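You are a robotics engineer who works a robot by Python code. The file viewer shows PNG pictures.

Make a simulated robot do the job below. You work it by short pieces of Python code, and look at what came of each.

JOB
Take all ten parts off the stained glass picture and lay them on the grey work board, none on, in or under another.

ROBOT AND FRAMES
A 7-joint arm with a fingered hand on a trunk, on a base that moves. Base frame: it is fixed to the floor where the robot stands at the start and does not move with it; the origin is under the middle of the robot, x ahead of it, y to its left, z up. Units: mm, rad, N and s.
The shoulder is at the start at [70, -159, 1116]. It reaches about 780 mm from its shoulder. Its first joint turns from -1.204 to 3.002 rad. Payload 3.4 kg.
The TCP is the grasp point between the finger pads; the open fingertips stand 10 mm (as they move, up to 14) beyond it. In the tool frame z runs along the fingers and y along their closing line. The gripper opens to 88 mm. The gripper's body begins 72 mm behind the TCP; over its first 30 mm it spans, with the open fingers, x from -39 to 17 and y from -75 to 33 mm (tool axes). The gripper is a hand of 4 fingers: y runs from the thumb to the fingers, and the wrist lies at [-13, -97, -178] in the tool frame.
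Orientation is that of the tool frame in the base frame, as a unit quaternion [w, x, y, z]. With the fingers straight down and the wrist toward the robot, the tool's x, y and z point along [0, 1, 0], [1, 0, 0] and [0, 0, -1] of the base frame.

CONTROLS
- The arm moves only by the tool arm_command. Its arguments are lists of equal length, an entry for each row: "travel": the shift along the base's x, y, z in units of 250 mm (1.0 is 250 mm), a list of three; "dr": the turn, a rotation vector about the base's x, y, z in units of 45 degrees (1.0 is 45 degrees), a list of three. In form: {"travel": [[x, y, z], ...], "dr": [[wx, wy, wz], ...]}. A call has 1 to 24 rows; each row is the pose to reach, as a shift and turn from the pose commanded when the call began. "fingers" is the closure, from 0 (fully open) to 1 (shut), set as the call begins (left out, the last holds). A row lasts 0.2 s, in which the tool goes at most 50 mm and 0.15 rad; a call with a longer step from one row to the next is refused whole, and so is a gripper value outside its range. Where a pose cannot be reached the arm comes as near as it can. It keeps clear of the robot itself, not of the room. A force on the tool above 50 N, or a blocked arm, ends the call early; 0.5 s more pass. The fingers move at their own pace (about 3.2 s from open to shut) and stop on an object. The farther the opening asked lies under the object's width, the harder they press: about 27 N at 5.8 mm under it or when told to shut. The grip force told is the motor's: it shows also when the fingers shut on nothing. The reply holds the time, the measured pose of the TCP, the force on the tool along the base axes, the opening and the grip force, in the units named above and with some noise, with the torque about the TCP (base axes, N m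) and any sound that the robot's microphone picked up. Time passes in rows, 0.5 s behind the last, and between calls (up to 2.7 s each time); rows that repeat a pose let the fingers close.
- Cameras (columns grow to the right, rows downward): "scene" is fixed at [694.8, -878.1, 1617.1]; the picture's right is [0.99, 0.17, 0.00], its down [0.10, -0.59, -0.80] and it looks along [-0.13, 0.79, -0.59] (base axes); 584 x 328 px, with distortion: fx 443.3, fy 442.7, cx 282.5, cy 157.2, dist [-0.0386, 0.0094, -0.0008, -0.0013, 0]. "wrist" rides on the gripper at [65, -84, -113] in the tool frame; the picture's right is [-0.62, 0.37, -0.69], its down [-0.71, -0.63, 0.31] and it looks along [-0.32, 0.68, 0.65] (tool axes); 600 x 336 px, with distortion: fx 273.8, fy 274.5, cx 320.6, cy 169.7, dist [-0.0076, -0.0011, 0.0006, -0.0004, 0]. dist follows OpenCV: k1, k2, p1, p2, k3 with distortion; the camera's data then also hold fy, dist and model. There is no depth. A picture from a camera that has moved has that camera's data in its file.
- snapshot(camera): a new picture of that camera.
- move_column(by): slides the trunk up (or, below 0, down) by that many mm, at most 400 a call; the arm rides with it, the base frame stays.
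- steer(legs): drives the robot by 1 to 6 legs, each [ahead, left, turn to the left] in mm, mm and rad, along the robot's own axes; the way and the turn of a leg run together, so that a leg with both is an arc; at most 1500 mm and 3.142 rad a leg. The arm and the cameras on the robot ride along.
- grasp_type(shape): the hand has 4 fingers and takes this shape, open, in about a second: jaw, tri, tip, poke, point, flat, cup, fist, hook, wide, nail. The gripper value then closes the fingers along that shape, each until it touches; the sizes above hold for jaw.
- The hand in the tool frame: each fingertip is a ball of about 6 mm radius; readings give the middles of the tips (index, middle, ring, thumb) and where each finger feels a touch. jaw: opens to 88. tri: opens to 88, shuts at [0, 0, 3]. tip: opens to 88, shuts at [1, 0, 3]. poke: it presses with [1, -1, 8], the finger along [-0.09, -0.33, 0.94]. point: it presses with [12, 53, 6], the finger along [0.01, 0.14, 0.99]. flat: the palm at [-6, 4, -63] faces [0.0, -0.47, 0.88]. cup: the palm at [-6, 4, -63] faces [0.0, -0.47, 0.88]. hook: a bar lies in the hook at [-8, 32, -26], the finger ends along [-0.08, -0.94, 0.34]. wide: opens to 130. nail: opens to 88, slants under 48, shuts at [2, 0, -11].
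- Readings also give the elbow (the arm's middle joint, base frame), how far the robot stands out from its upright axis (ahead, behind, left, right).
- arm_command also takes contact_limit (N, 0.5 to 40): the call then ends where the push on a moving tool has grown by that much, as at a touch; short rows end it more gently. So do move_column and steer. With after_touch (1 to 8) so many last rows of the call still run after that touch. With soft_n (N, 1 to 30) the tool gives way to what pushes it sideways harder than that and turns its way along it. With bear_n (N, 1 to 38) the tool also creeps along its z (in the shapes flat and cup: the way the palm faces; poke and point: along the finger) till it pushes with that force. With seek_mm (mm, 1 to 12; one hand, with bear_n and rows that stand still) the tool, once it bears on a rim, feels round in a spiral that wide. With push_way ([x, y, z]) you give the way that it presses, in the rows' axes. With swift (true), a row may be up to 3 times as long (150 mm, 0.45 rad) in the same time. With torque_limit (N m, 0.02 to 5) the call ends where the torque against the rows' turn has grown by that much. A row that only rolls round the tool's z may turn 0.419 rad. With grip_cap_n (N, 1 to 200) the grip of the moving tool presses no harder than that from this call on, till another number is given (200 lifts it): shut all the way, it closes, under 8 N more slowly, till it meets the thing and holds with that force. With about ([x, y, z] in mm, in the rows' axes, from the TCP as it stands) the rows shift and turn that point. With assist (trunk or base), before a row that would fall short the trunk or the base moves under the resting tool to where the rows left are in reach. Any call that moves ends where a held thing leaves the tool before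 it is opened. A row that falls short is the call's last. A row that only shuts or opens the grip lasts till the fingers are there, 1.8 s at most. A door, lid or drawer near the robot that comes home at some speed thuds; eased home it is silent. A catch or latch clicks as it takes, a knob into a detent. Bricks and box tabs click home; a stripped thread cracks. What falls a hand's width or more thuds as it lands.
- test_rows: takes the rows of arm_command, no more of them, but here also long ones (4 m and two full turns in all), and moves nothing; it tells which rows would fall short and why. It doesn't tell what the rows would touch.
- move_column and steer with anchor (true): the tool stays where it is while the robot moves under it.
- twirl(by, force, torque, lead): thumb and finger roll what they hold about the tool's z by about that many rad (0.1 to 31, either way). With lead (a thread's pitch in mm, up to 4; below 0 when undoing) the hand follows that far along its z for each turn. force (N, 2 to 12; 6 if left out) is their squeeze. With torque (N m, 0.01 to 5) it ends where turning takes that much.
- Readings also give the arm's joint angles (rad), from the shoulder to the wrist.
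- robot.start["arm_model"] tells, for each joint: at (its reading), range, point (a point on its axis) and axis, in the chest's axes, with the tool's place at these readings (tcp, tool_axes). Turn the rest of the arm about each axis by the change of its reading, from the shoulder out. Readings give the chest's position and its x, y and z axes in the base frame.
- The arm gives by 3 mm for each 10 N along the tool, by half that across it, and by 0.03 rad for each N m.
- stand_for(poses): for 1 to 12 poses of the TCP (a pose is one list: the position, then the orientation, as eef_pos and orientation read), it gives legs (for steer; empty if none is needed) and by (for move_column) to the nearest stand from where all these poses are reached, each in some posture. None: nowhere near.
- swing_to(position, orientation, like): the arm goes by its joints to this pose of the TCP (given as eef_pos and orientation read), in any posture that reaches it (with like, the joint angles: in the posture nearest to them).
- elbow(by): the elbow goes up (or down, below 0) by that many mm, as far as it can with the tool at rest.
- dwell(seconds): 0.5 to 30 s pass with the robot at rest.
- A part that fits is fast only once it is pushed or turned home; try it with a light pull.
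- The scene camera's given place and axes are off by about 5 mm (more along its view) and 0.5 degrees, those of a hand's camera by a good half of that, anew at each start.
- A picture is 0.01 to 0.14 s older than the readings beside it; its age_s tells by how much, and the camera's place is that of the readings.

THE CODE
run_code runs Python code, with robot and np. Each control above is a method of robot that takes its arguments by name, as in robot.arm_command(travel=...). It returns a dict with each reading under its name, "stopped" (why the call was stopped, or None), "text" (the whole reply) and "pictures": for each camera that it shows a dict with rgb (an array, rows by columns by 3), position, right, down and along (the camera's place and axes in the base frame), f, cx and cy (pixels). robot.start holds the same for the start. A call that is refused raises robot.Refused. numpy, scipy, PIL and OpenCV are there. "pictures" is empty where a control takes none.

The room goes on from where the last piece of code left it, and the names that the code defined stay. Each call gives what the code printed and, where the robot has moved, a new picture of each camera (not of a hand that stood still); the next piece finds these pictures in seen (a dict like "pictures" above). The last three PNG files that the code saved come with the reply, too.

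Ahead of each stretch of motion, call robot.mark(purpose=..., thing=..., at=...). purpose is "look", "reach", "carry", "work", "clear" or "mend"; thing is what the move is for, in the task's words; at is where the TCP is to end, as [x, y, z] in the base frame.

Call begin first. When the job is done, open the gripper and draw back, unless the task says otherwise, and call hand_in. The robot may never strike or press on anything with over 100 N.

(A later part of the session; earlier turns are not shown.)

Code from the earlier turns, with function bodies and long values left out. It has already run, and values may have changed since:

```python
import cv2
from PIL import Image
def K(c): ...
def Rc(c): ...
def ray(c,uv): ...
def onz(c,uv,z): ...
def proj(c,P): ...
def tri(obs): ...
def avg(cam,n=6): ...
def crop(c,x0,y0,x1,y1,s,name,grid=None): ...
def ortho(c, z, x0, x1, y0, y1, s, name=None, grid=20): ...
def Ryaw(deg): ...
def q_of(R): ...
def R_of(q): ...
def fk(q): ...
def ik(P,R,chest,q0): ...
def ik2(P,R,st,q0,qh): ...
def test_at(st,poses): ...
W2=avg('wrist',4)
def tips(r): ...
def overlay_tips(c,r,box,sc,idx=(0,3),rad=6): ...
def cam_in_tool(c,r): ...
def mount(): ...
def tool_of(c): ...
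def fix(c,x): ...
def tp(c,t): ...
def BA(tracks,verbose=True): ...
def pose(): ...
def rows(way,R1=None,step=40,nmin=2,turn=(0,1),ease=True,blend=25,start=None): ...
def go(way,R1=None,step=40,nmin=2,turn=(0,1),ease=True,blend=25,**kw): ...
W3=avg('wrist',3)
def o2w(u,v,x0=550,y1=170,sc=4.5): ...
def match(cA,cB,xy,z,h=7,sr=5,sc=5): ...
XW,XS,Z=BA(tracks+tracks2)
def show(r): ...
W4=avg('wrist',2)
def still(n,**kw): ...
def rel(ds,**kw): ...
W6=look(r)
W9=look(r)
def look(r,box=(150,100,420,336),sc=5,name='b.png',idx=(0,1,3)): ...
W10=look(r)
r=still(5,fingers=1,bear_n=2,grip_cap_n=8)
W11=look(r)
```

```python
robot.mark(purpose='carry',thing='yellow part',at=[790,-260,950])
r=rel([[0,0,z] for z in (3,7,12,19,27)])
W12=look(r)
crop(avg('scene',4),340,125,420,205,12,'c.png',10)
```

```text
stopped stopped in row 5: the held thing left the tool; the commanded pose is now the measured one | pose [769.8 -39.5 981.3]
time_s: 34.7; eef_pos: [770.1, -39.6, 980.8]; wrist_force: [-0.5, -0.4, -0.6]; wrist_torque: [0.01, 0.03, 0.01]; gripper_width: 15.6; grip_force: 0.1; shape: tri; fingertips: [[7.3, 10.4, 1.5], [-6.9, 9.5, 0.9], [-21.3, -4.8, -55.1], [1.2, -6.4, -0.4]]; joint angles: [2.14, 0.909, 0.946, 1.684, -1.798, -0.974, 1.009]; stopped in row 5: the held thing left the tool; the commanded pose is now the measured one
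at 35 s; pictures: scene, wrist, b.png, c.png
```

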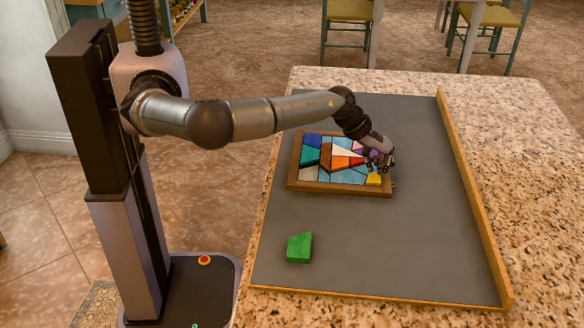

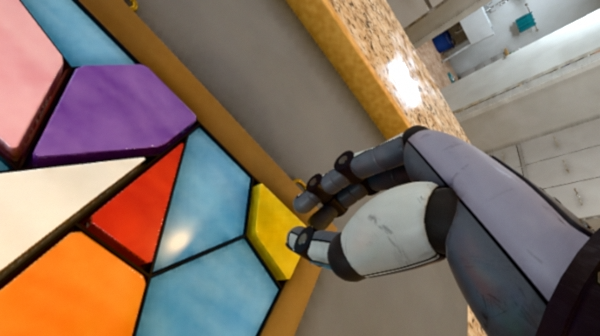

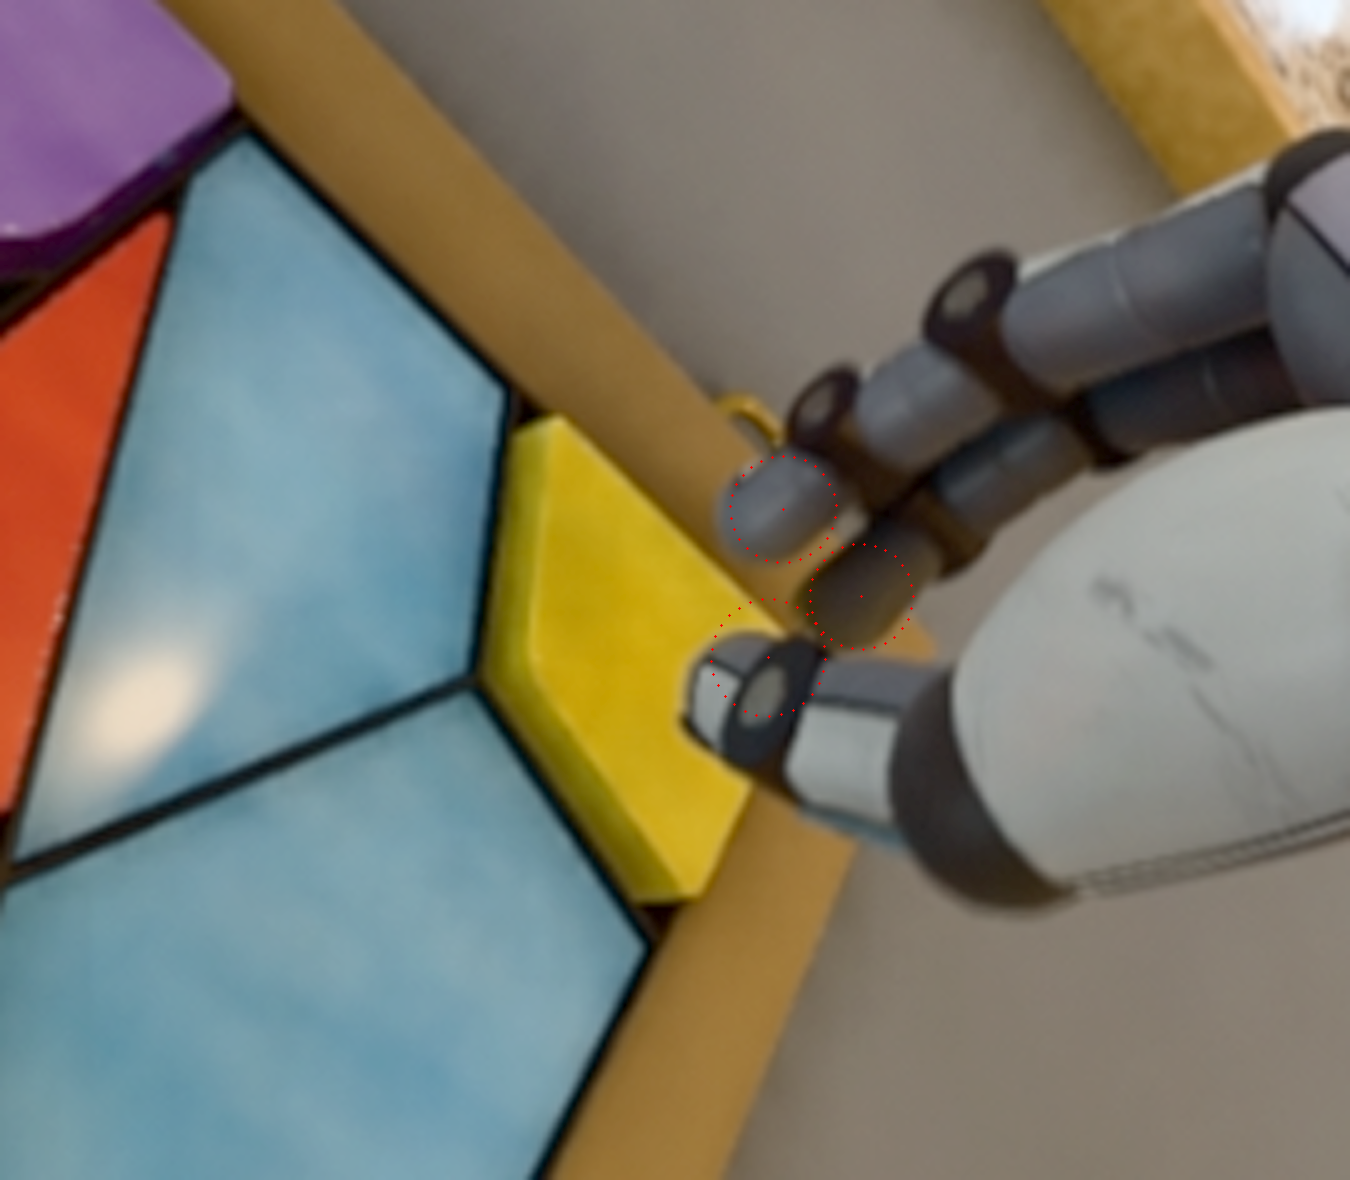

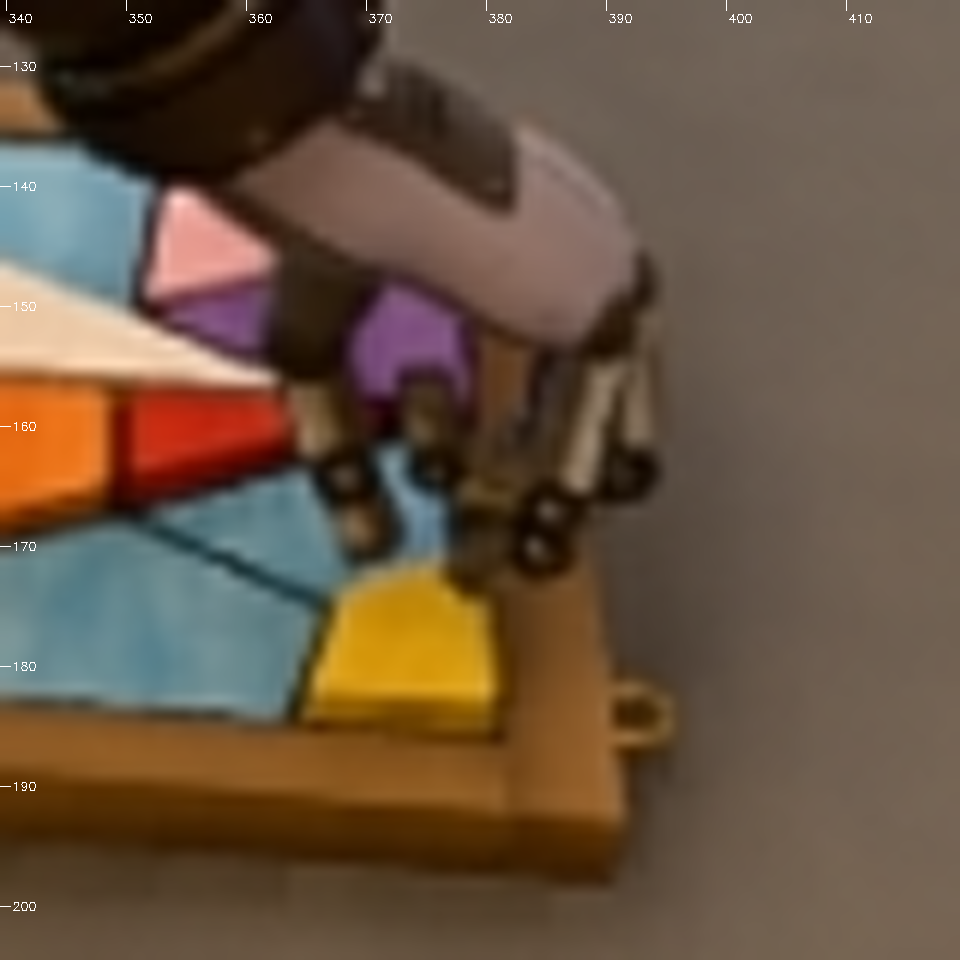

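```python
W12=avg('wrist',6)
crop(W12,225,165,325,295,8,'a.png',10)
# heights of lead junctions and top corners from several wrist views
def multi(xy,z,cs,h=5):
    obs=[]
    for c in cs[1:]:
        a,b,v,d=match(cs[0],c,np.array(xy,float),z,h=h)
        if v>.93: obs.append((fix(c,XW),b))
    obs.append((fix(cs[0],XW),a));P,res=tri(obs);return P.round(1),len(obs),np.abs(res).max()
cs=[W9,W2,W3,W4,W6,W10,W11,W12]
for xy in [(706,30),(742,39),(713,31),(758,-27),(779,40)]: print('top',multi(xy,956,cs))
for xy in [(752,-23)]:
    p=onz(fix(W9,XW),proj(fix(W9,XW),[*xy,Z['top']]),949)[0]
    print('lead',multi(p[:2],949,cs,4))
ortho(fix(W12,XW),956,730,810,-80,0,12,'b.png',5)
ortho(fix(W6,XW),956,570,650,-50,30,12,'c.png',5)
print(fix(W12,XW)['position'],fix(W6,XW)['position'])
```

```text
top (array([705.5,  30.5, 954.6]), 6, np.float64(2.9))
top (array([741.6,  39.5, 955.3]), 8, np.float64(1.9))
top (array([712.4,  31.4, 955.3]), 6, np.float64(2.7))
top (array([763.3, -30.2, 945.6]), 4, np.float64(0.6))
top (array([779.7,  40.5, 954.1]), 5, np.float64(1.2))
lead (array([755.1, -25.5, 947.8]), 8, np.float64(1.4))
[ 684.45993734   23.09494905 1091.63934653] [ 526.94797942   25.70337041 1089.22976081]
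at 35 s; pictures: a.png, b.png, c.png
```

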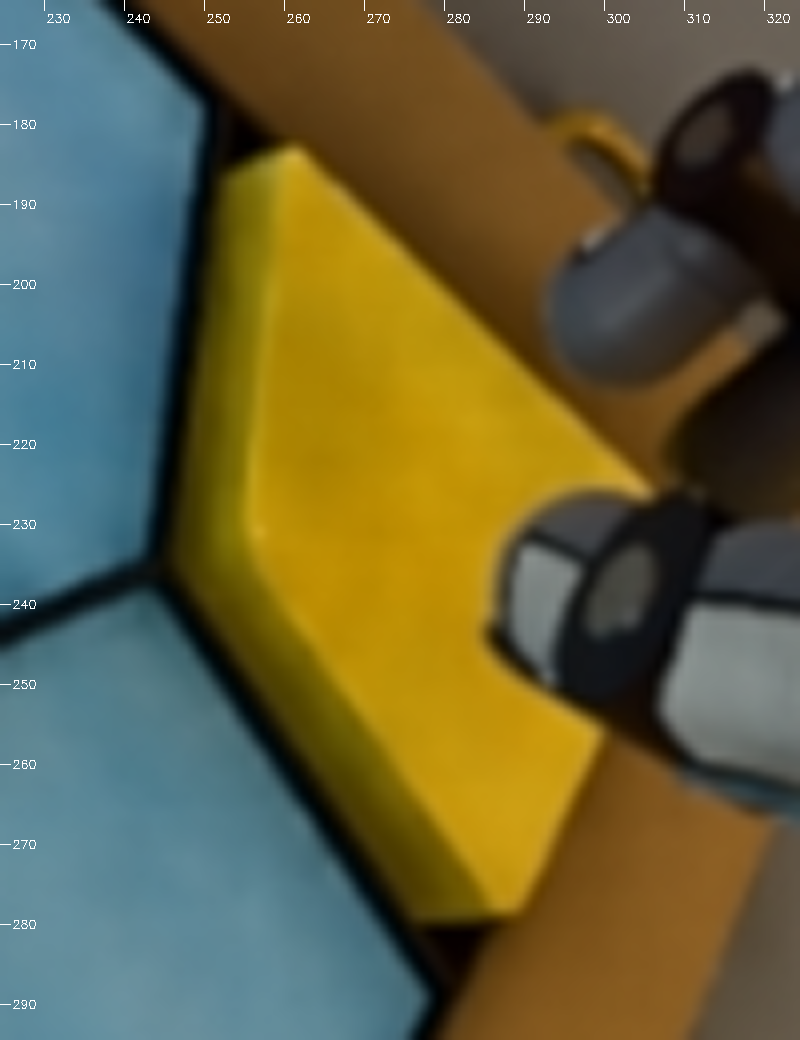

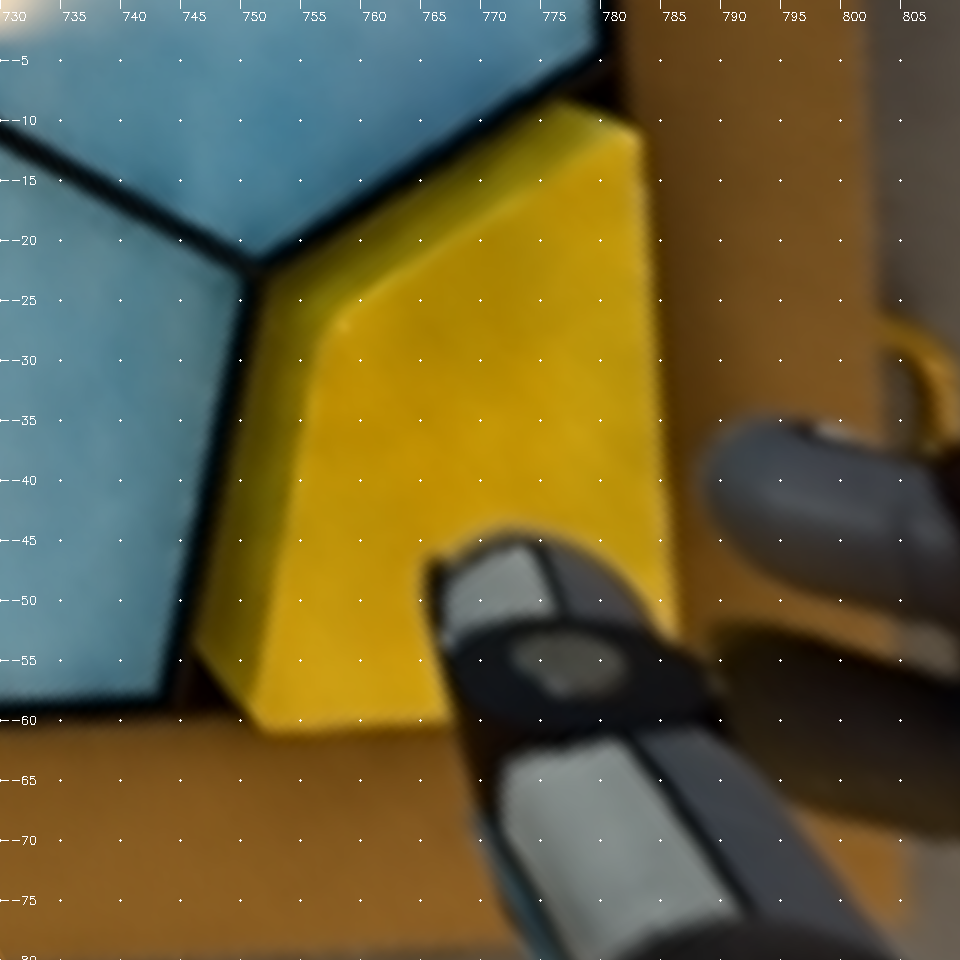

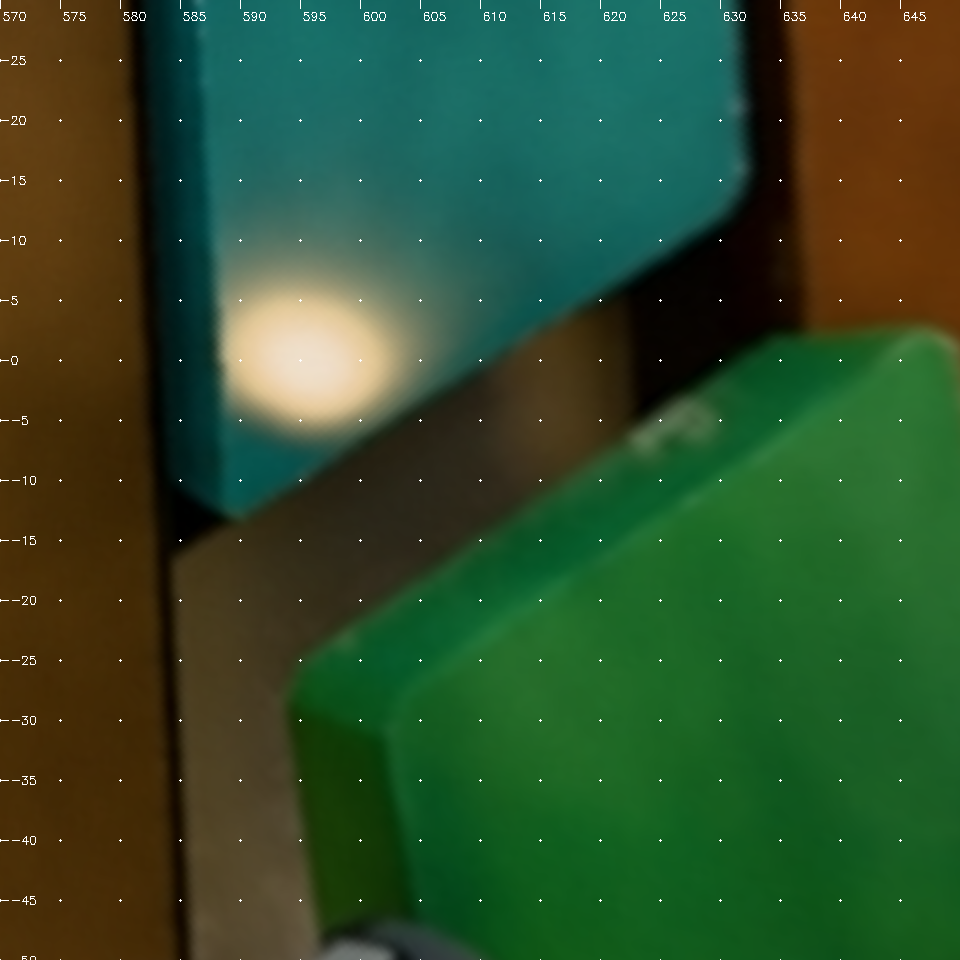

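```python
robot.mark(purpose='mend',thing='yellow part',at=[770,-40,945])
r=robot.grasp_type(shape='nail');show(r)
r=go([[770,-40,956]],Ryaw(-3.5),step=10,nmin=9,fingers=1-41/88,ease=False)
r=rel([[0,0,-z] for z in (3,6,8,10,12,14,16)],contact_limit=2.5)
W13=look(r,idx=(0,3))
```

```text
stopped None | pose [769.8 -39.4 981.3]
time_s: 36.0; eef_pos: [770.0, -39.4, 981.0]; wrist_force: [0.7, -0.3, -0.2]; wrist_torque: [0.02, 0.0, -0.01]; gripper_width: 84.5; grip_force: 0.1; shape: nail; fingertips: [[0.7, 47.5, 2.8], [-8.3, -5.1, -36.9], [-21.2, -5.9, -46.4], [-0.2, -49.3, 1.6]]; joint angles: [2.14, 0.909, 0.946, 1.684, -1.798, -0.974, 1.007]
stopped None | pose [769.2 -40.8 955.7]
time_s: 38.2; eef_pos: [767.7, -41.3, 956.5]; wrist_force: [0.1, -0.1, -0.4]; wrist_torque: [0.0, -0.04, 0.0]; gripper_width: 41.9; grip_force: 0.0; shape: nail; fingertips: [[0.3, 25.5, -11.3], [-7.0, -3.3, -38.6], [-20.8, -6.0, -46.9], [0.7, -27.0, -11.5]]; joint angles: [2.108, 0.881, 0.909, 1.695, -1.871, -0.983, 1.18]
stopped stopped in row 7: the force on the tool changed by as much as was asked; the commanded pose now lies on the row's line, as far along as the tool got | pose [768.5 -40.2 945.1]
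time_s: 40.2; eef_pos: [768.8, -41.0, 945.4]; wrist_force: [-0.1, -0.2, 2.2]; wrist_torque: [0.01, -0.05, 0.0]; gripper_width: 41.8; grip_force: 0.1; shape: nail; fingertips: [[0.3, 25.5, -11.3], [-7.0, -3.3, -38.6], [-20.8, -6.0, -46.9], [0.7, -27.0, -11.5]]; touch: [[3.2, 24.0, -4.4], -, -, -]; joint angles: [2.091, 0.876, 0.895, 1.695, -1.895, -0.96, 1.204]; stopped in row 7: the force on the tool changed by as much as was asked; the commanded pose now lies on the row's line, as far along as the tool got
at 40 s; pictures: scene, wrist, b.png
```

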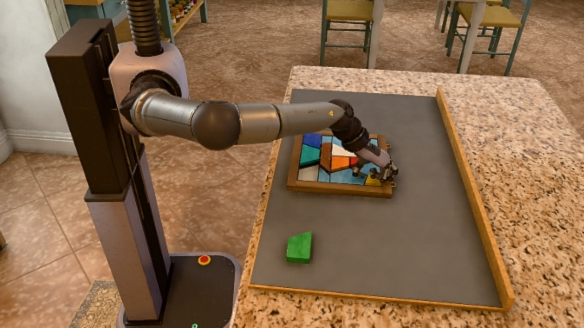

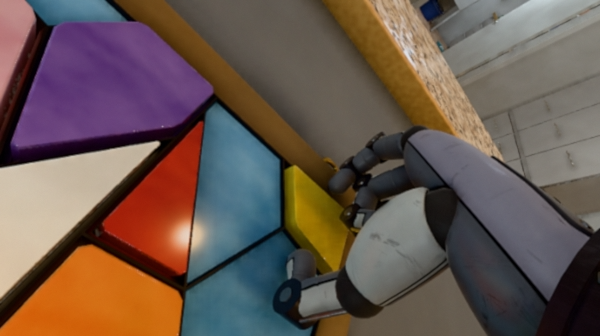

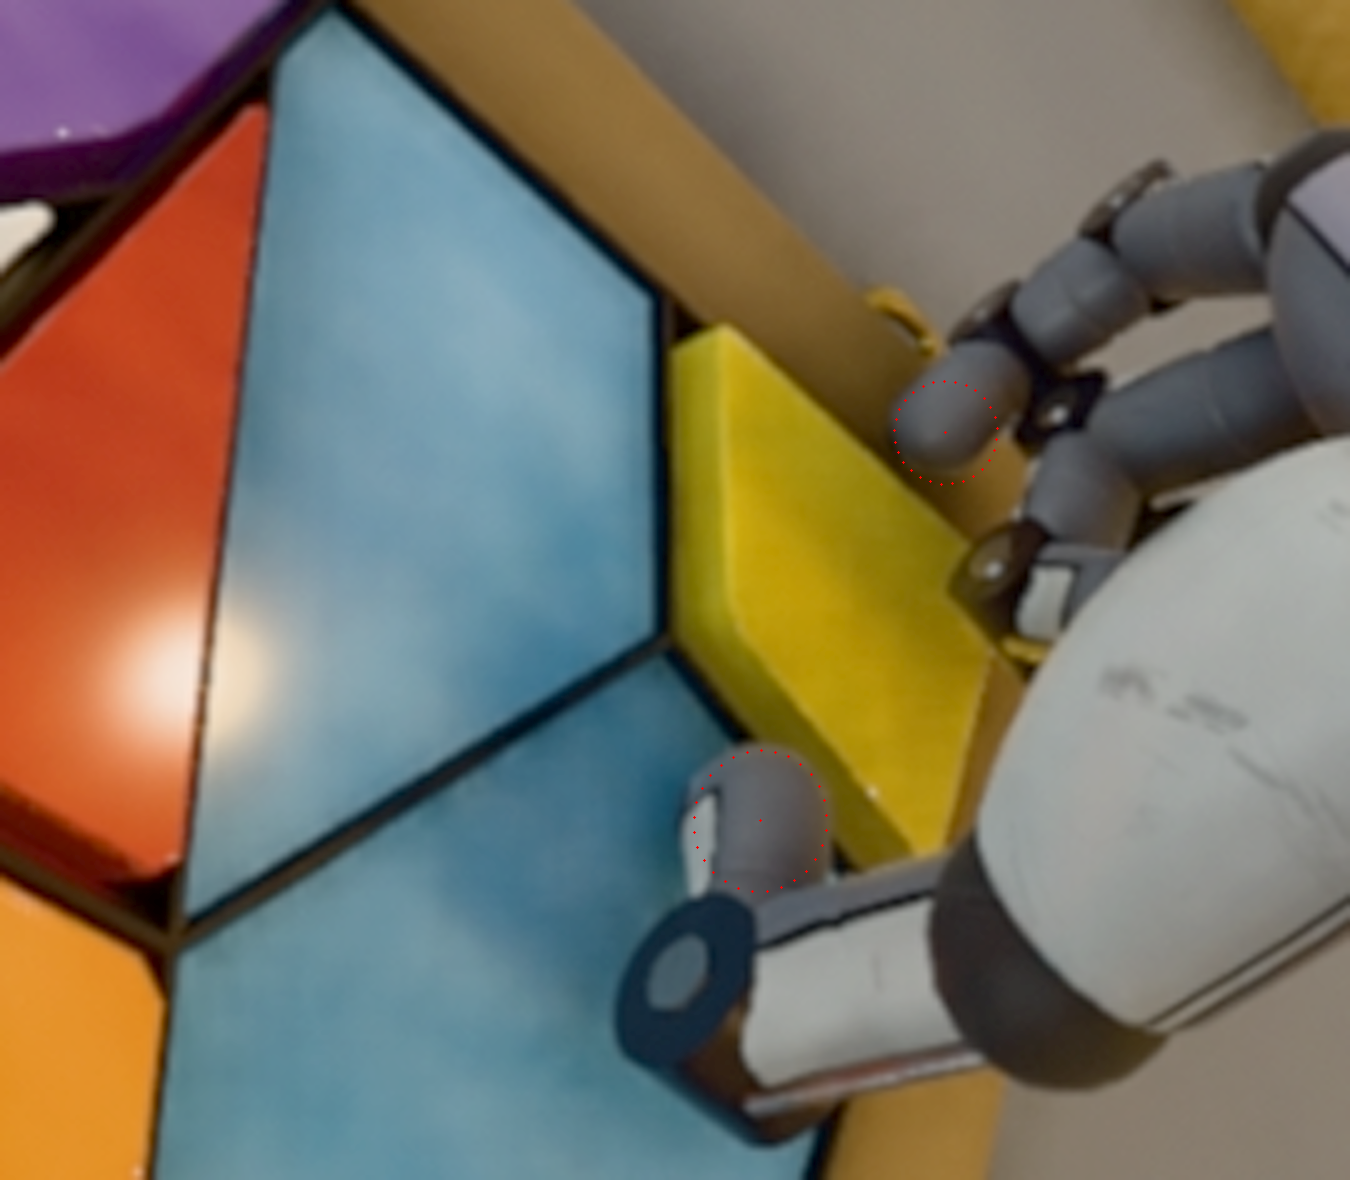

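```python
r=still(5,fingers=1,bear_n=4,grip_cap_n=10)
W14=look(r,idx=(0,3),name='a.png')
robot.mark(purpose='carry',thing='yellow part',at=[790,-160,940])
r=rel([[0,0,z] for z in (2,4,5)])
W15=look(r,idx=(0,3))
```

```text
stopped None | pose [770.  -41.4 944.5]
time_s: 42.8; eef_pos: [769.3, -41.3, 945.2]; wrist_force: [1.3, -0.6, 3.9]; mean force: [1.12, -1.2, 4.23]; wrist_torque: [0.04, 0.03, -0.04]; gripper_width: 25.8; grip_force: 10.3; shape: nail; fingertips: [[2.1, 18.5, -10.0], [-7.1, -1.0, -48.7], [-21.3, -4.3, -55.0], [1.4, -21.6, -10.8]]; touch: [[1.1, 15.9, -7.8], -, -, [-1.1, -16.2, -7.1]]; joint angles: [2.089, 0.874, 0.895, 1.691, -1.894, -0.958, 1.203]
stopped None | pose [770.  -40.  948.8]
time_s: 44.3; eef_pos: [768.8, -39.8, 949.7]; wrist_force: [0.8, 0.1, -0.4]; wrist_torque: [-0.01, 0.01, 0.0]; gripper_width: 24.9; grip_force: 10.0; shape: nail; fingertips: [[1.8, 17.8, -9.8], [-7.1, -1.0, -48.7], [-21.3, -4.3, -55.0], [2.2, -20.8, -10.8]]; touch: [[0.5, 15.4, -7.4], -, -, [-1.2, -17.8, -5.8]]; joint angles: [2.1, 0.873, 0.897, 1.693, -1.883, -0.967, 1.196]
at 44 s; pictures: scene, wrist, a.png, b.png
```

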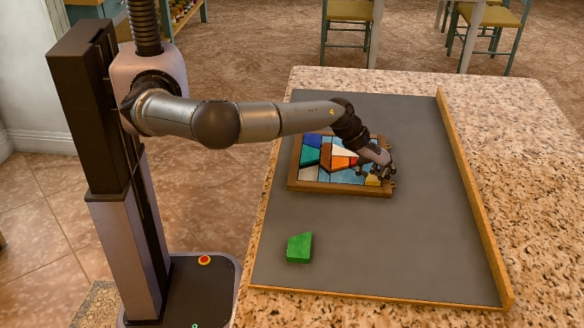

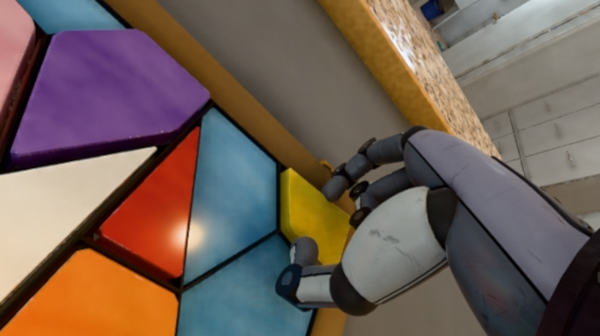

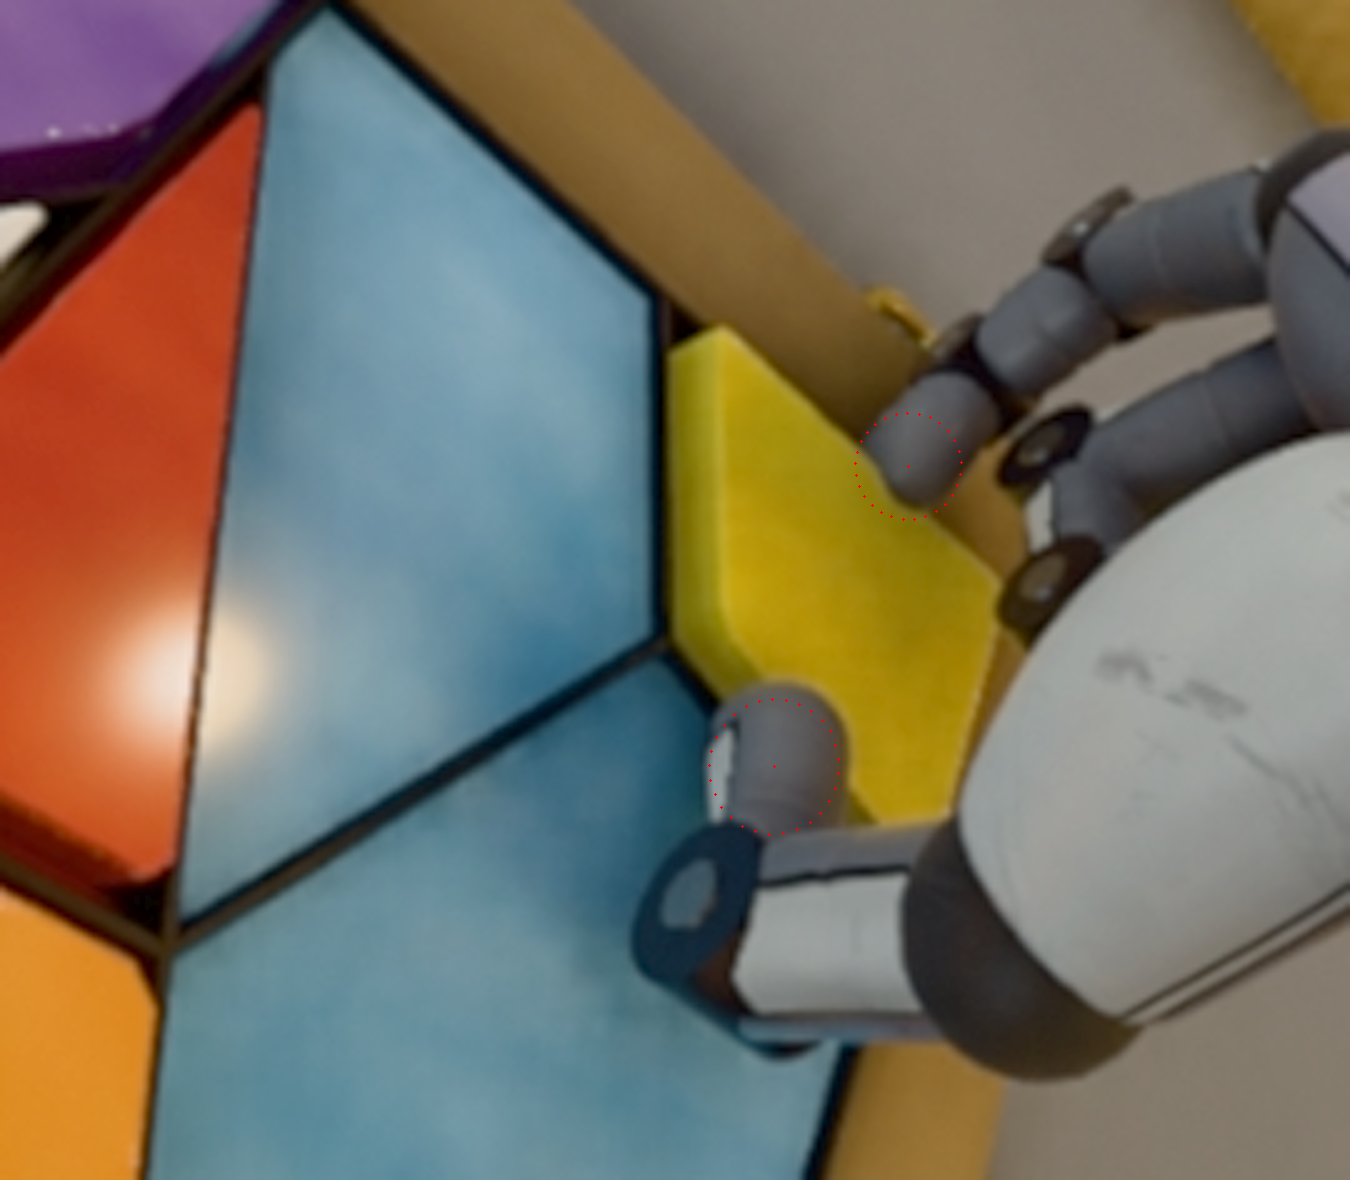

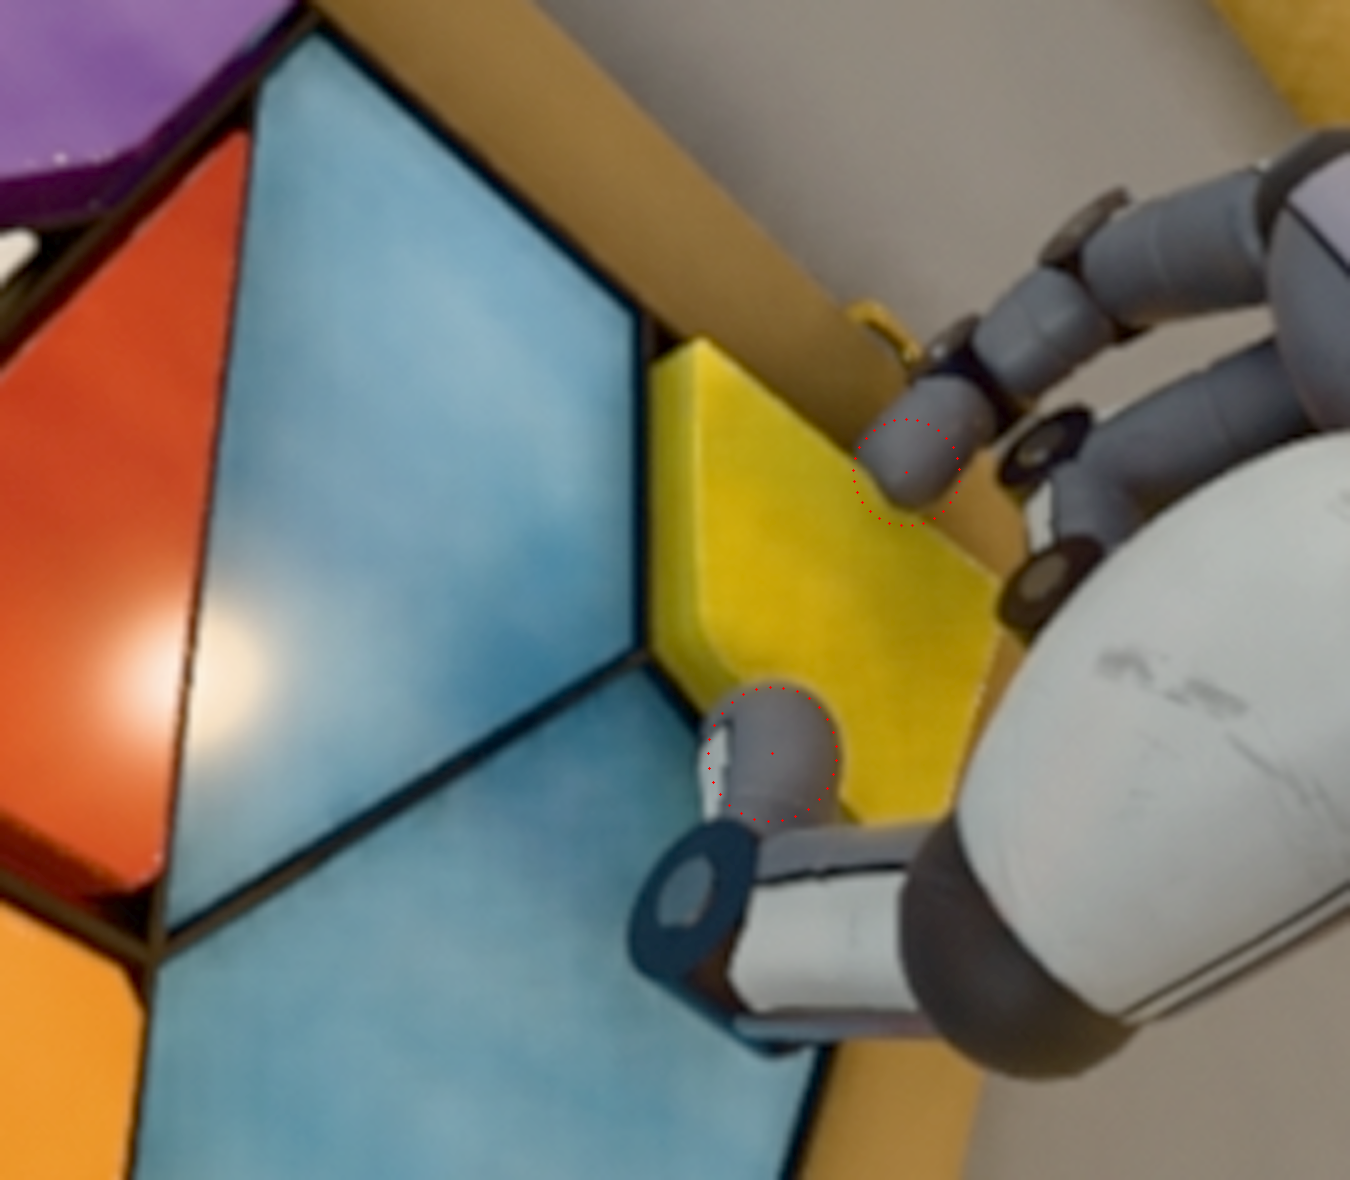

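```python
r=rel([[0,0,z] for z in (3,7,12,18,23,27)])
W16=look(r,idx=(0,3))
crop(avg('scene',4),340,125,420,205,12,'c.png',10)
```

```text
stopped None | pose [769.6 -41.5 976. ]
time_s: 45.9; eef_pos: [767.9, -40.9, 976.9]; wrist_force: [0.3, 0.0, 0.0]; wrist_torque: [-0.02, -0.02, 0.01]; gripper_width: 24.9; grip_force: 10.4; shape: nail; fingertips: [[1.8, 17.8, -9.8], [-7.1, -1.0, -48.7], [-21.3, -4.3, -55.0], [2.2, -20.8, -10.8]]; touch: [[-0.2, 14.8, -7.3], -, -, [-1.0, -17.7, -5.7]]; joint angles: [2.154, 0.876, 0.908, 1.689, -1.824, -1.007, 1.145]
at 46 s; pictures: scene, wrist, b.png, c.png
```

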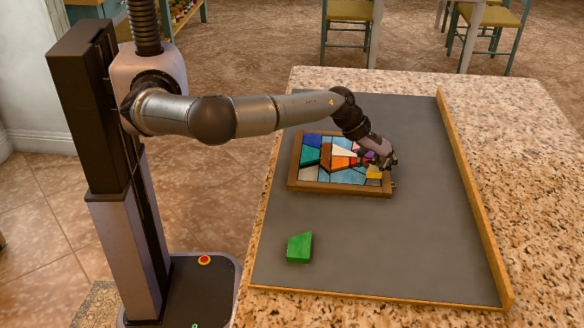

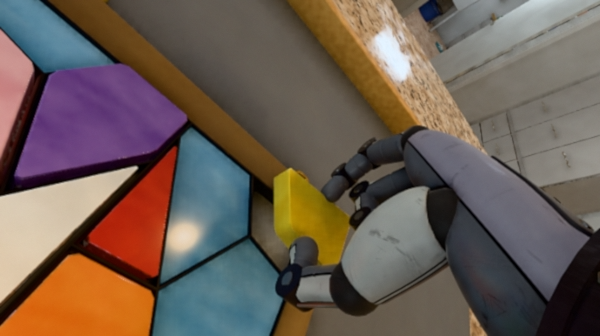

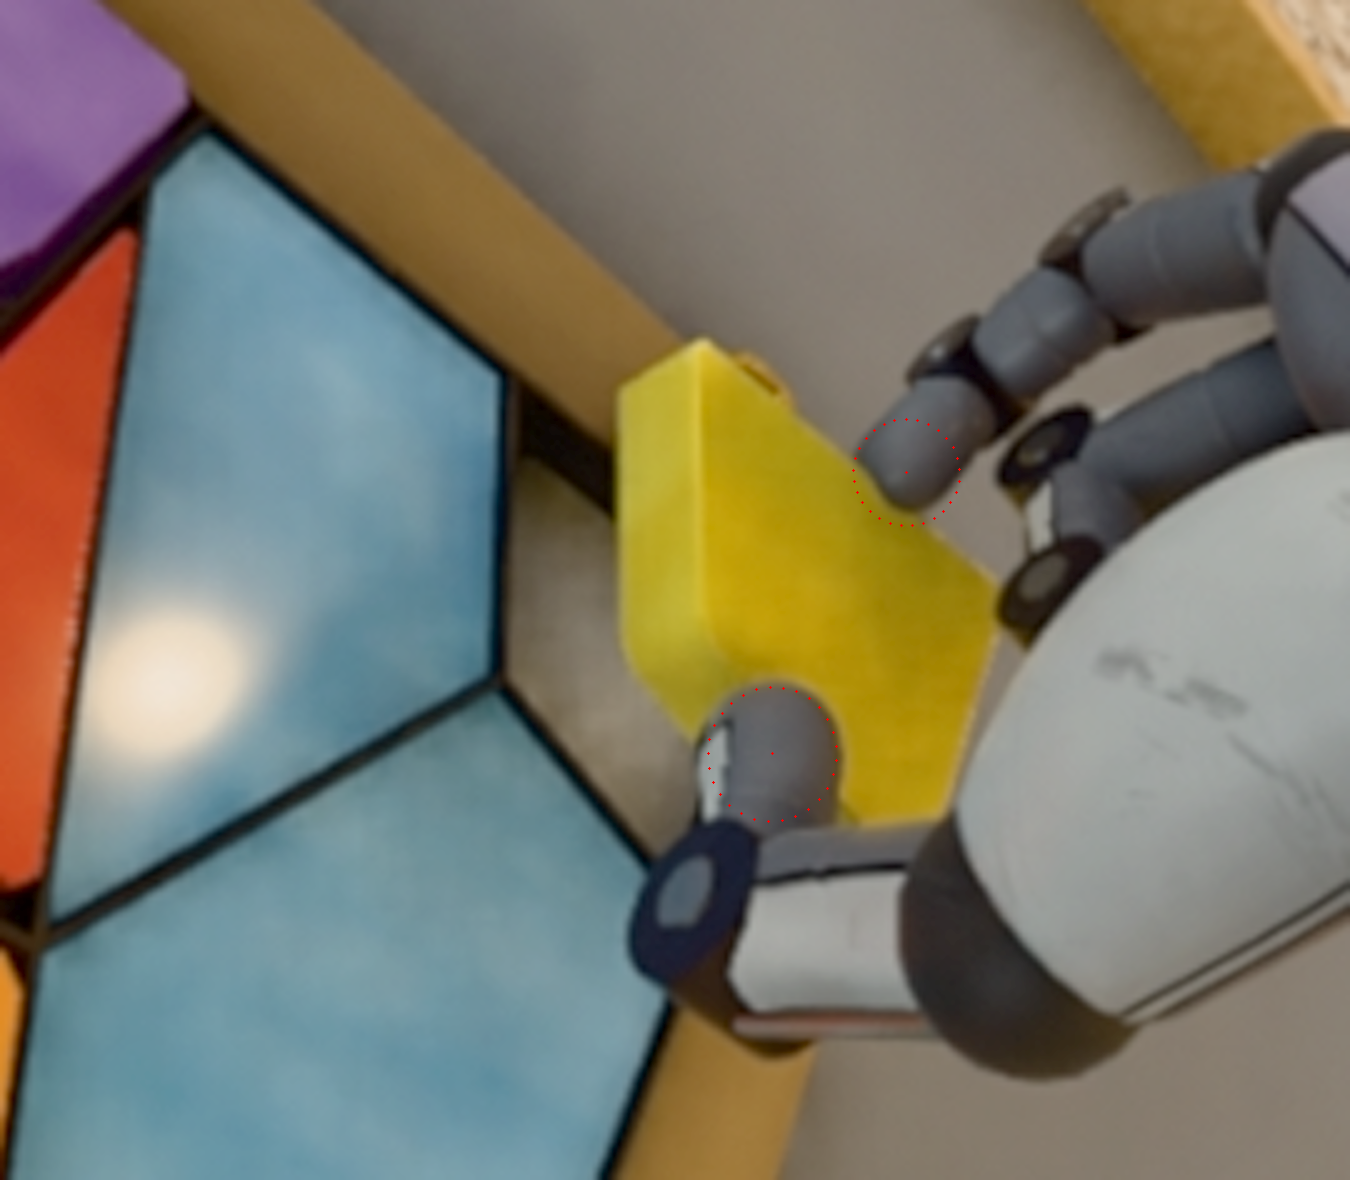

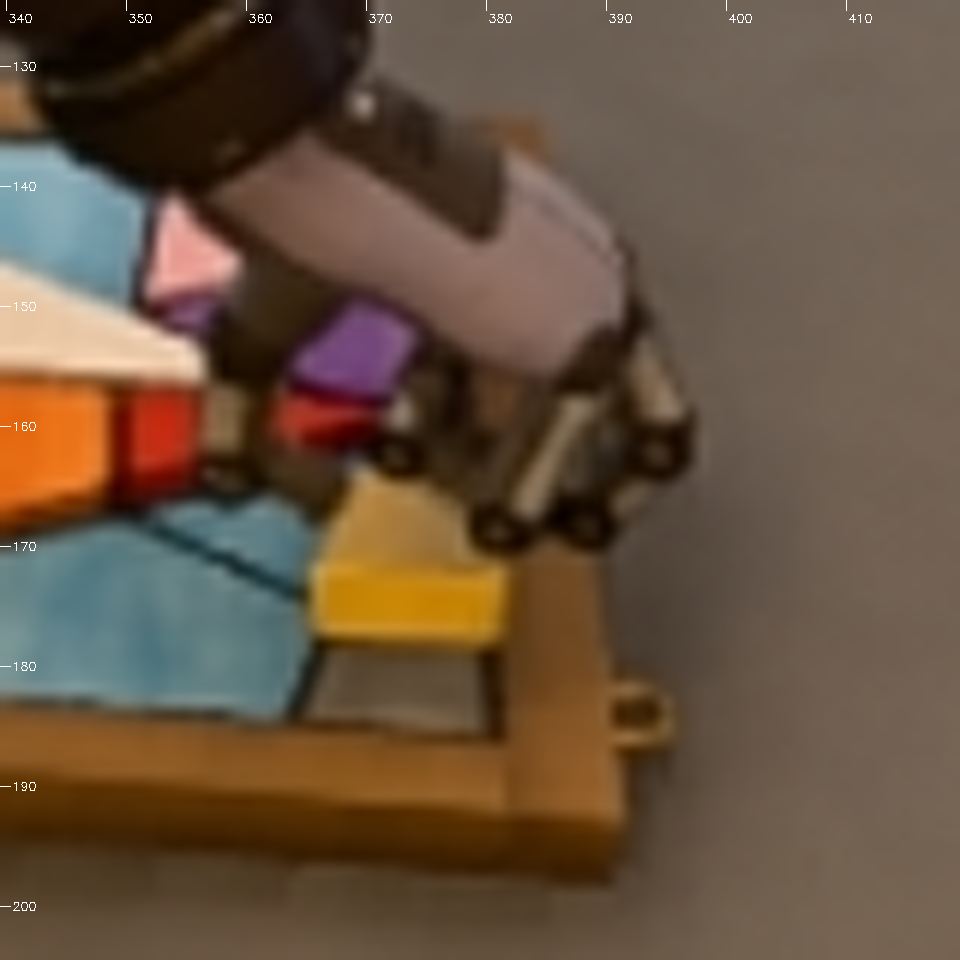

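```python
robot.mark(purpose='carry',thing='yellow part',at=[810,-230,938])
r=go([[785,-130,975],[810,-230,948]],None,step=32,blend=45)
r=rel([[0,0,-z] for z in (3,6,8,10,12,14)],contact_limit=2)
W17=look(r,idx=(0,3))
```

```text
stopped None | pose [ 809.4 -230.6  948.4]
time_s: 48.1; eef_pos: [809.3, -229.2, 948.4]; wrist_force: [0.3, -1.1, -1.3]; wrist_torque: [-0.02, 0.02, 0.01]; gripper_width: 25.4; grip_force: 10.2; shape: nail; fingertips: [[1.2, 17.9, -9.8], [-7.1, -1.0, -48.7], [-21.3, -4.3, -55.0], [1.1, -21.0, -11.3]]; touch: [[-2.3, 15.9, -6.5], -, -, [-1.1, -16.5, -5.6]]; joint angles: [2.094, 1.129, 0.852, 1.344, -1.623, -0.806, 0.527]
stopped stopped in row 6: the force on the tool changed by as much as was asked; the commanded pose now lies on the row's line, as far along as the tool got | pose [ 808.9 -229.4  939.3]
time_s: 49.9; eef_pos: [808.5, -228.9, 940.0]; wrist_force: [-1.5, 0.2, 0.8]; wrist_torque: [0.02, -0.02, -0.03]; gripper_width: 25.8; grip_force: 10.4; shape: nail; fingertips: [[1.2, 17.9, -9.8], [-7.1, -1.0, -48.7], [-21.3, -4.3, -55.0], [1.1, -21.0, -11.3]]; touch: [[-1.1, 14.8, -6.9], -, -, [-2.8, -16.7, -5.8]]; joint angles: [2.079, 1.127, 0.843, 1.342, -1.62, -0.782, 0.524]; stopped in row 6: the force on the tool changed by as much as was asked; the commanded pose now lies on the row's line, as far along as the tool got
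at 50 s; pictures: scene, wrist, b.png
```

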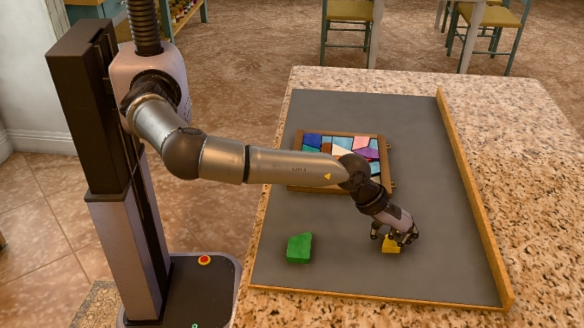

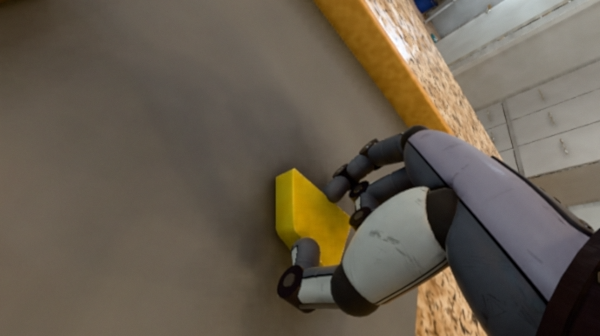

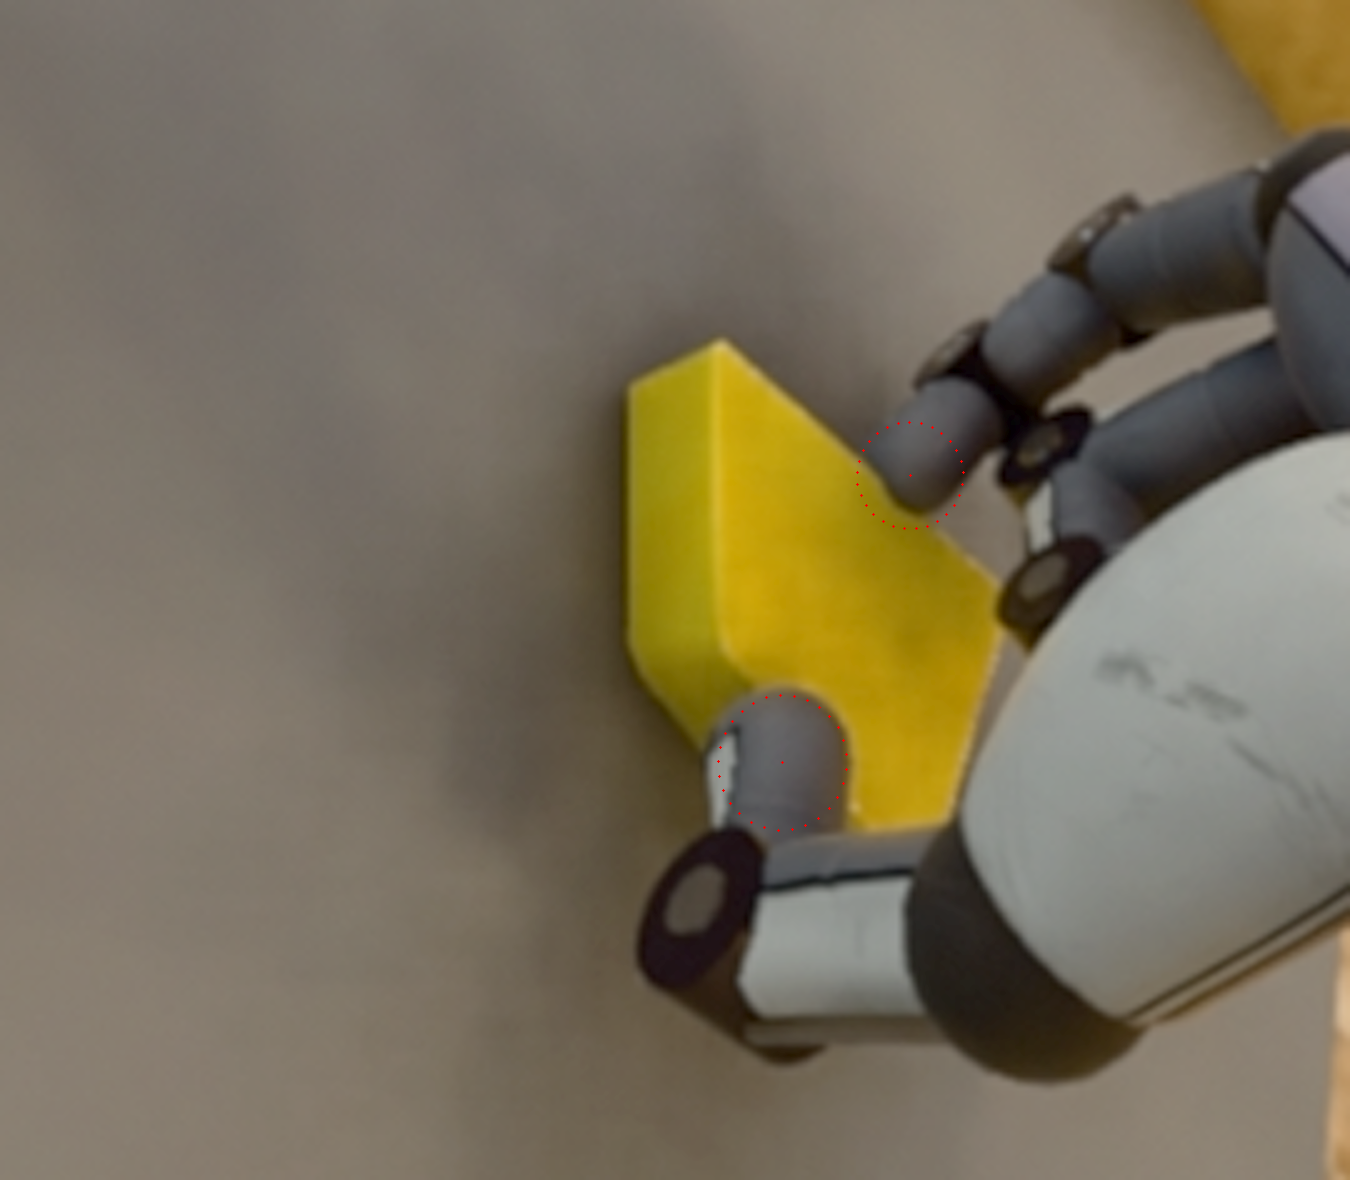

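```python
PG=dict(pink=[(716.5,131),(757.5,133),(750.5,87),(712.3,62)],
 blue=[(581.5,124),(626.3,126),(629.8,57.5),(584,73.5)],
 teal=[(584.3,68.8),(630.2,53),(632.5,12.5),(588.3,-14.5)],
 brown=[(633,81.5),(655.5,91.5),(662.3,-34),(637.2,-5.5)],
 white=[(660.8,84.5),(663.3,33.3),(749,37.3)],
 orange=[(663.8,29.3),(706.8,31.3),(708.5,-0.3),(666.5,-26.8)],
 red=[(711,31.5),(765,34),(712.5,2)],
 purple=[(714,59.7),(751.5,84),(779.3,75),(781,38.5),(754.5,37.2)])
def cen(p):
    M=cv2.moments(np.array(p,np.float32));return np.array([M['m10'],M['m01']])/M['m00']
for k,p in PG.items(): print(k,cen(p).round(1),round(cv2.contourArea(np.array(p,np.float32))))
def release_to(way,R1,width,hold=2,step=45,turn=(0.15,1)):
    rw=rows(way,R1,step=step,turn=turn,blend=30)
    rw={k:[[0,0,0]]*hold+v for k,v in rw.items()}
    t=robot.test_rows(**rw)['text'].split('\n')[0]
    if 'every row' not in t: print(t);return None
    r=robot.arm_command(**rw,fingers=1-width/88);show(r);return r
robot.mark(purpose='clear',thing='yellow part',at=[809,-229,952])
r=rel([[0,0,0],[0,0,0],[0,0,4],[0,0,13]],fingers=1-47/88)
robot.mark(purpose='reach',thing='pink part',at=[733,102,945])
r=go([[803,-200,985],[740,60,985],[733,102,962]],Ryaw(-6),step=47,blend=35)
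W18=look(r,idx=(0,3))
def top(c,cx,cy,h=60,name='a.png',tipsr=None):
    sc=480/h
    im=ortho(fix(c,XW),955.5,cx-h,cx+h,cy-h,cy+h,sc,None,10)
    if tipsr is not None:
        for i in (0,3):
            p=tp(c,tipsr['fingertips'][i]);cv2.circle(im,(int((p[0]-cx+h)*sc),int((cy+h-p[1])*sc)),int((5.4 if i==0 else 6.8)*sc),(255,0,0),1)
    Image.fromarray(im).save(name)
top(W18,735,100,tipsr=r)
```

```text
pink [732.8 103.4] 2201
blue [606.5  95.1] 2674
teal [606.2  29.6] 2806
brown [647.7  32.9] 2478
white [691.   51.7] 2199
orange [684.4   7.7] 1895
red [729.5  22.5] 798
purple [754.3  59.5] 2036
stopped None | pose [ 809.6 -229.7  951.6]
time_s: 52.0; eef_pos: [808.6, -230.1, 953.4]; wrist_force: [-0.5, 0.2, 0.2]; wrist_torque: [0.02, 0.02, -0.03]; gripper_width: 48.5; grip_force: 0.0; shape: nail; fingertips: [[-0.2, 29.8, -10.3], [-6.1, -2.6, -39.2], [-20.7, -6.0, -46.0], [-0.8, -29.7, -10.9]]; joint angles: [2.108, 1.129, 0.846, 1.344, -1.611, -0.812, 0.511]
stopped None | pose [733.9 101.9 960.9]
time_s: 54.5; eef_pos: [733.1, 102.3, 963.4]; wrist_force: [-0.4, -0.1, -0.1]; wrist_torque: [-0.01, 0.01, 0.0]; gripper_width: 48.5; grip_force: 0.1; shape: nail; fingertips: [[-0.2, 29.8, -10.3], [-6.1, -2.6, -39.2], [-20.7, -6.0, -46.0], [-0.8, -29.7, -10.9]]; joint angles: [2.091, 0.487, 0.962, 1.672, -1.812, -1.107, 1.546]
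at 55 s; pictures: scene, wrist, b.png, a.png
```

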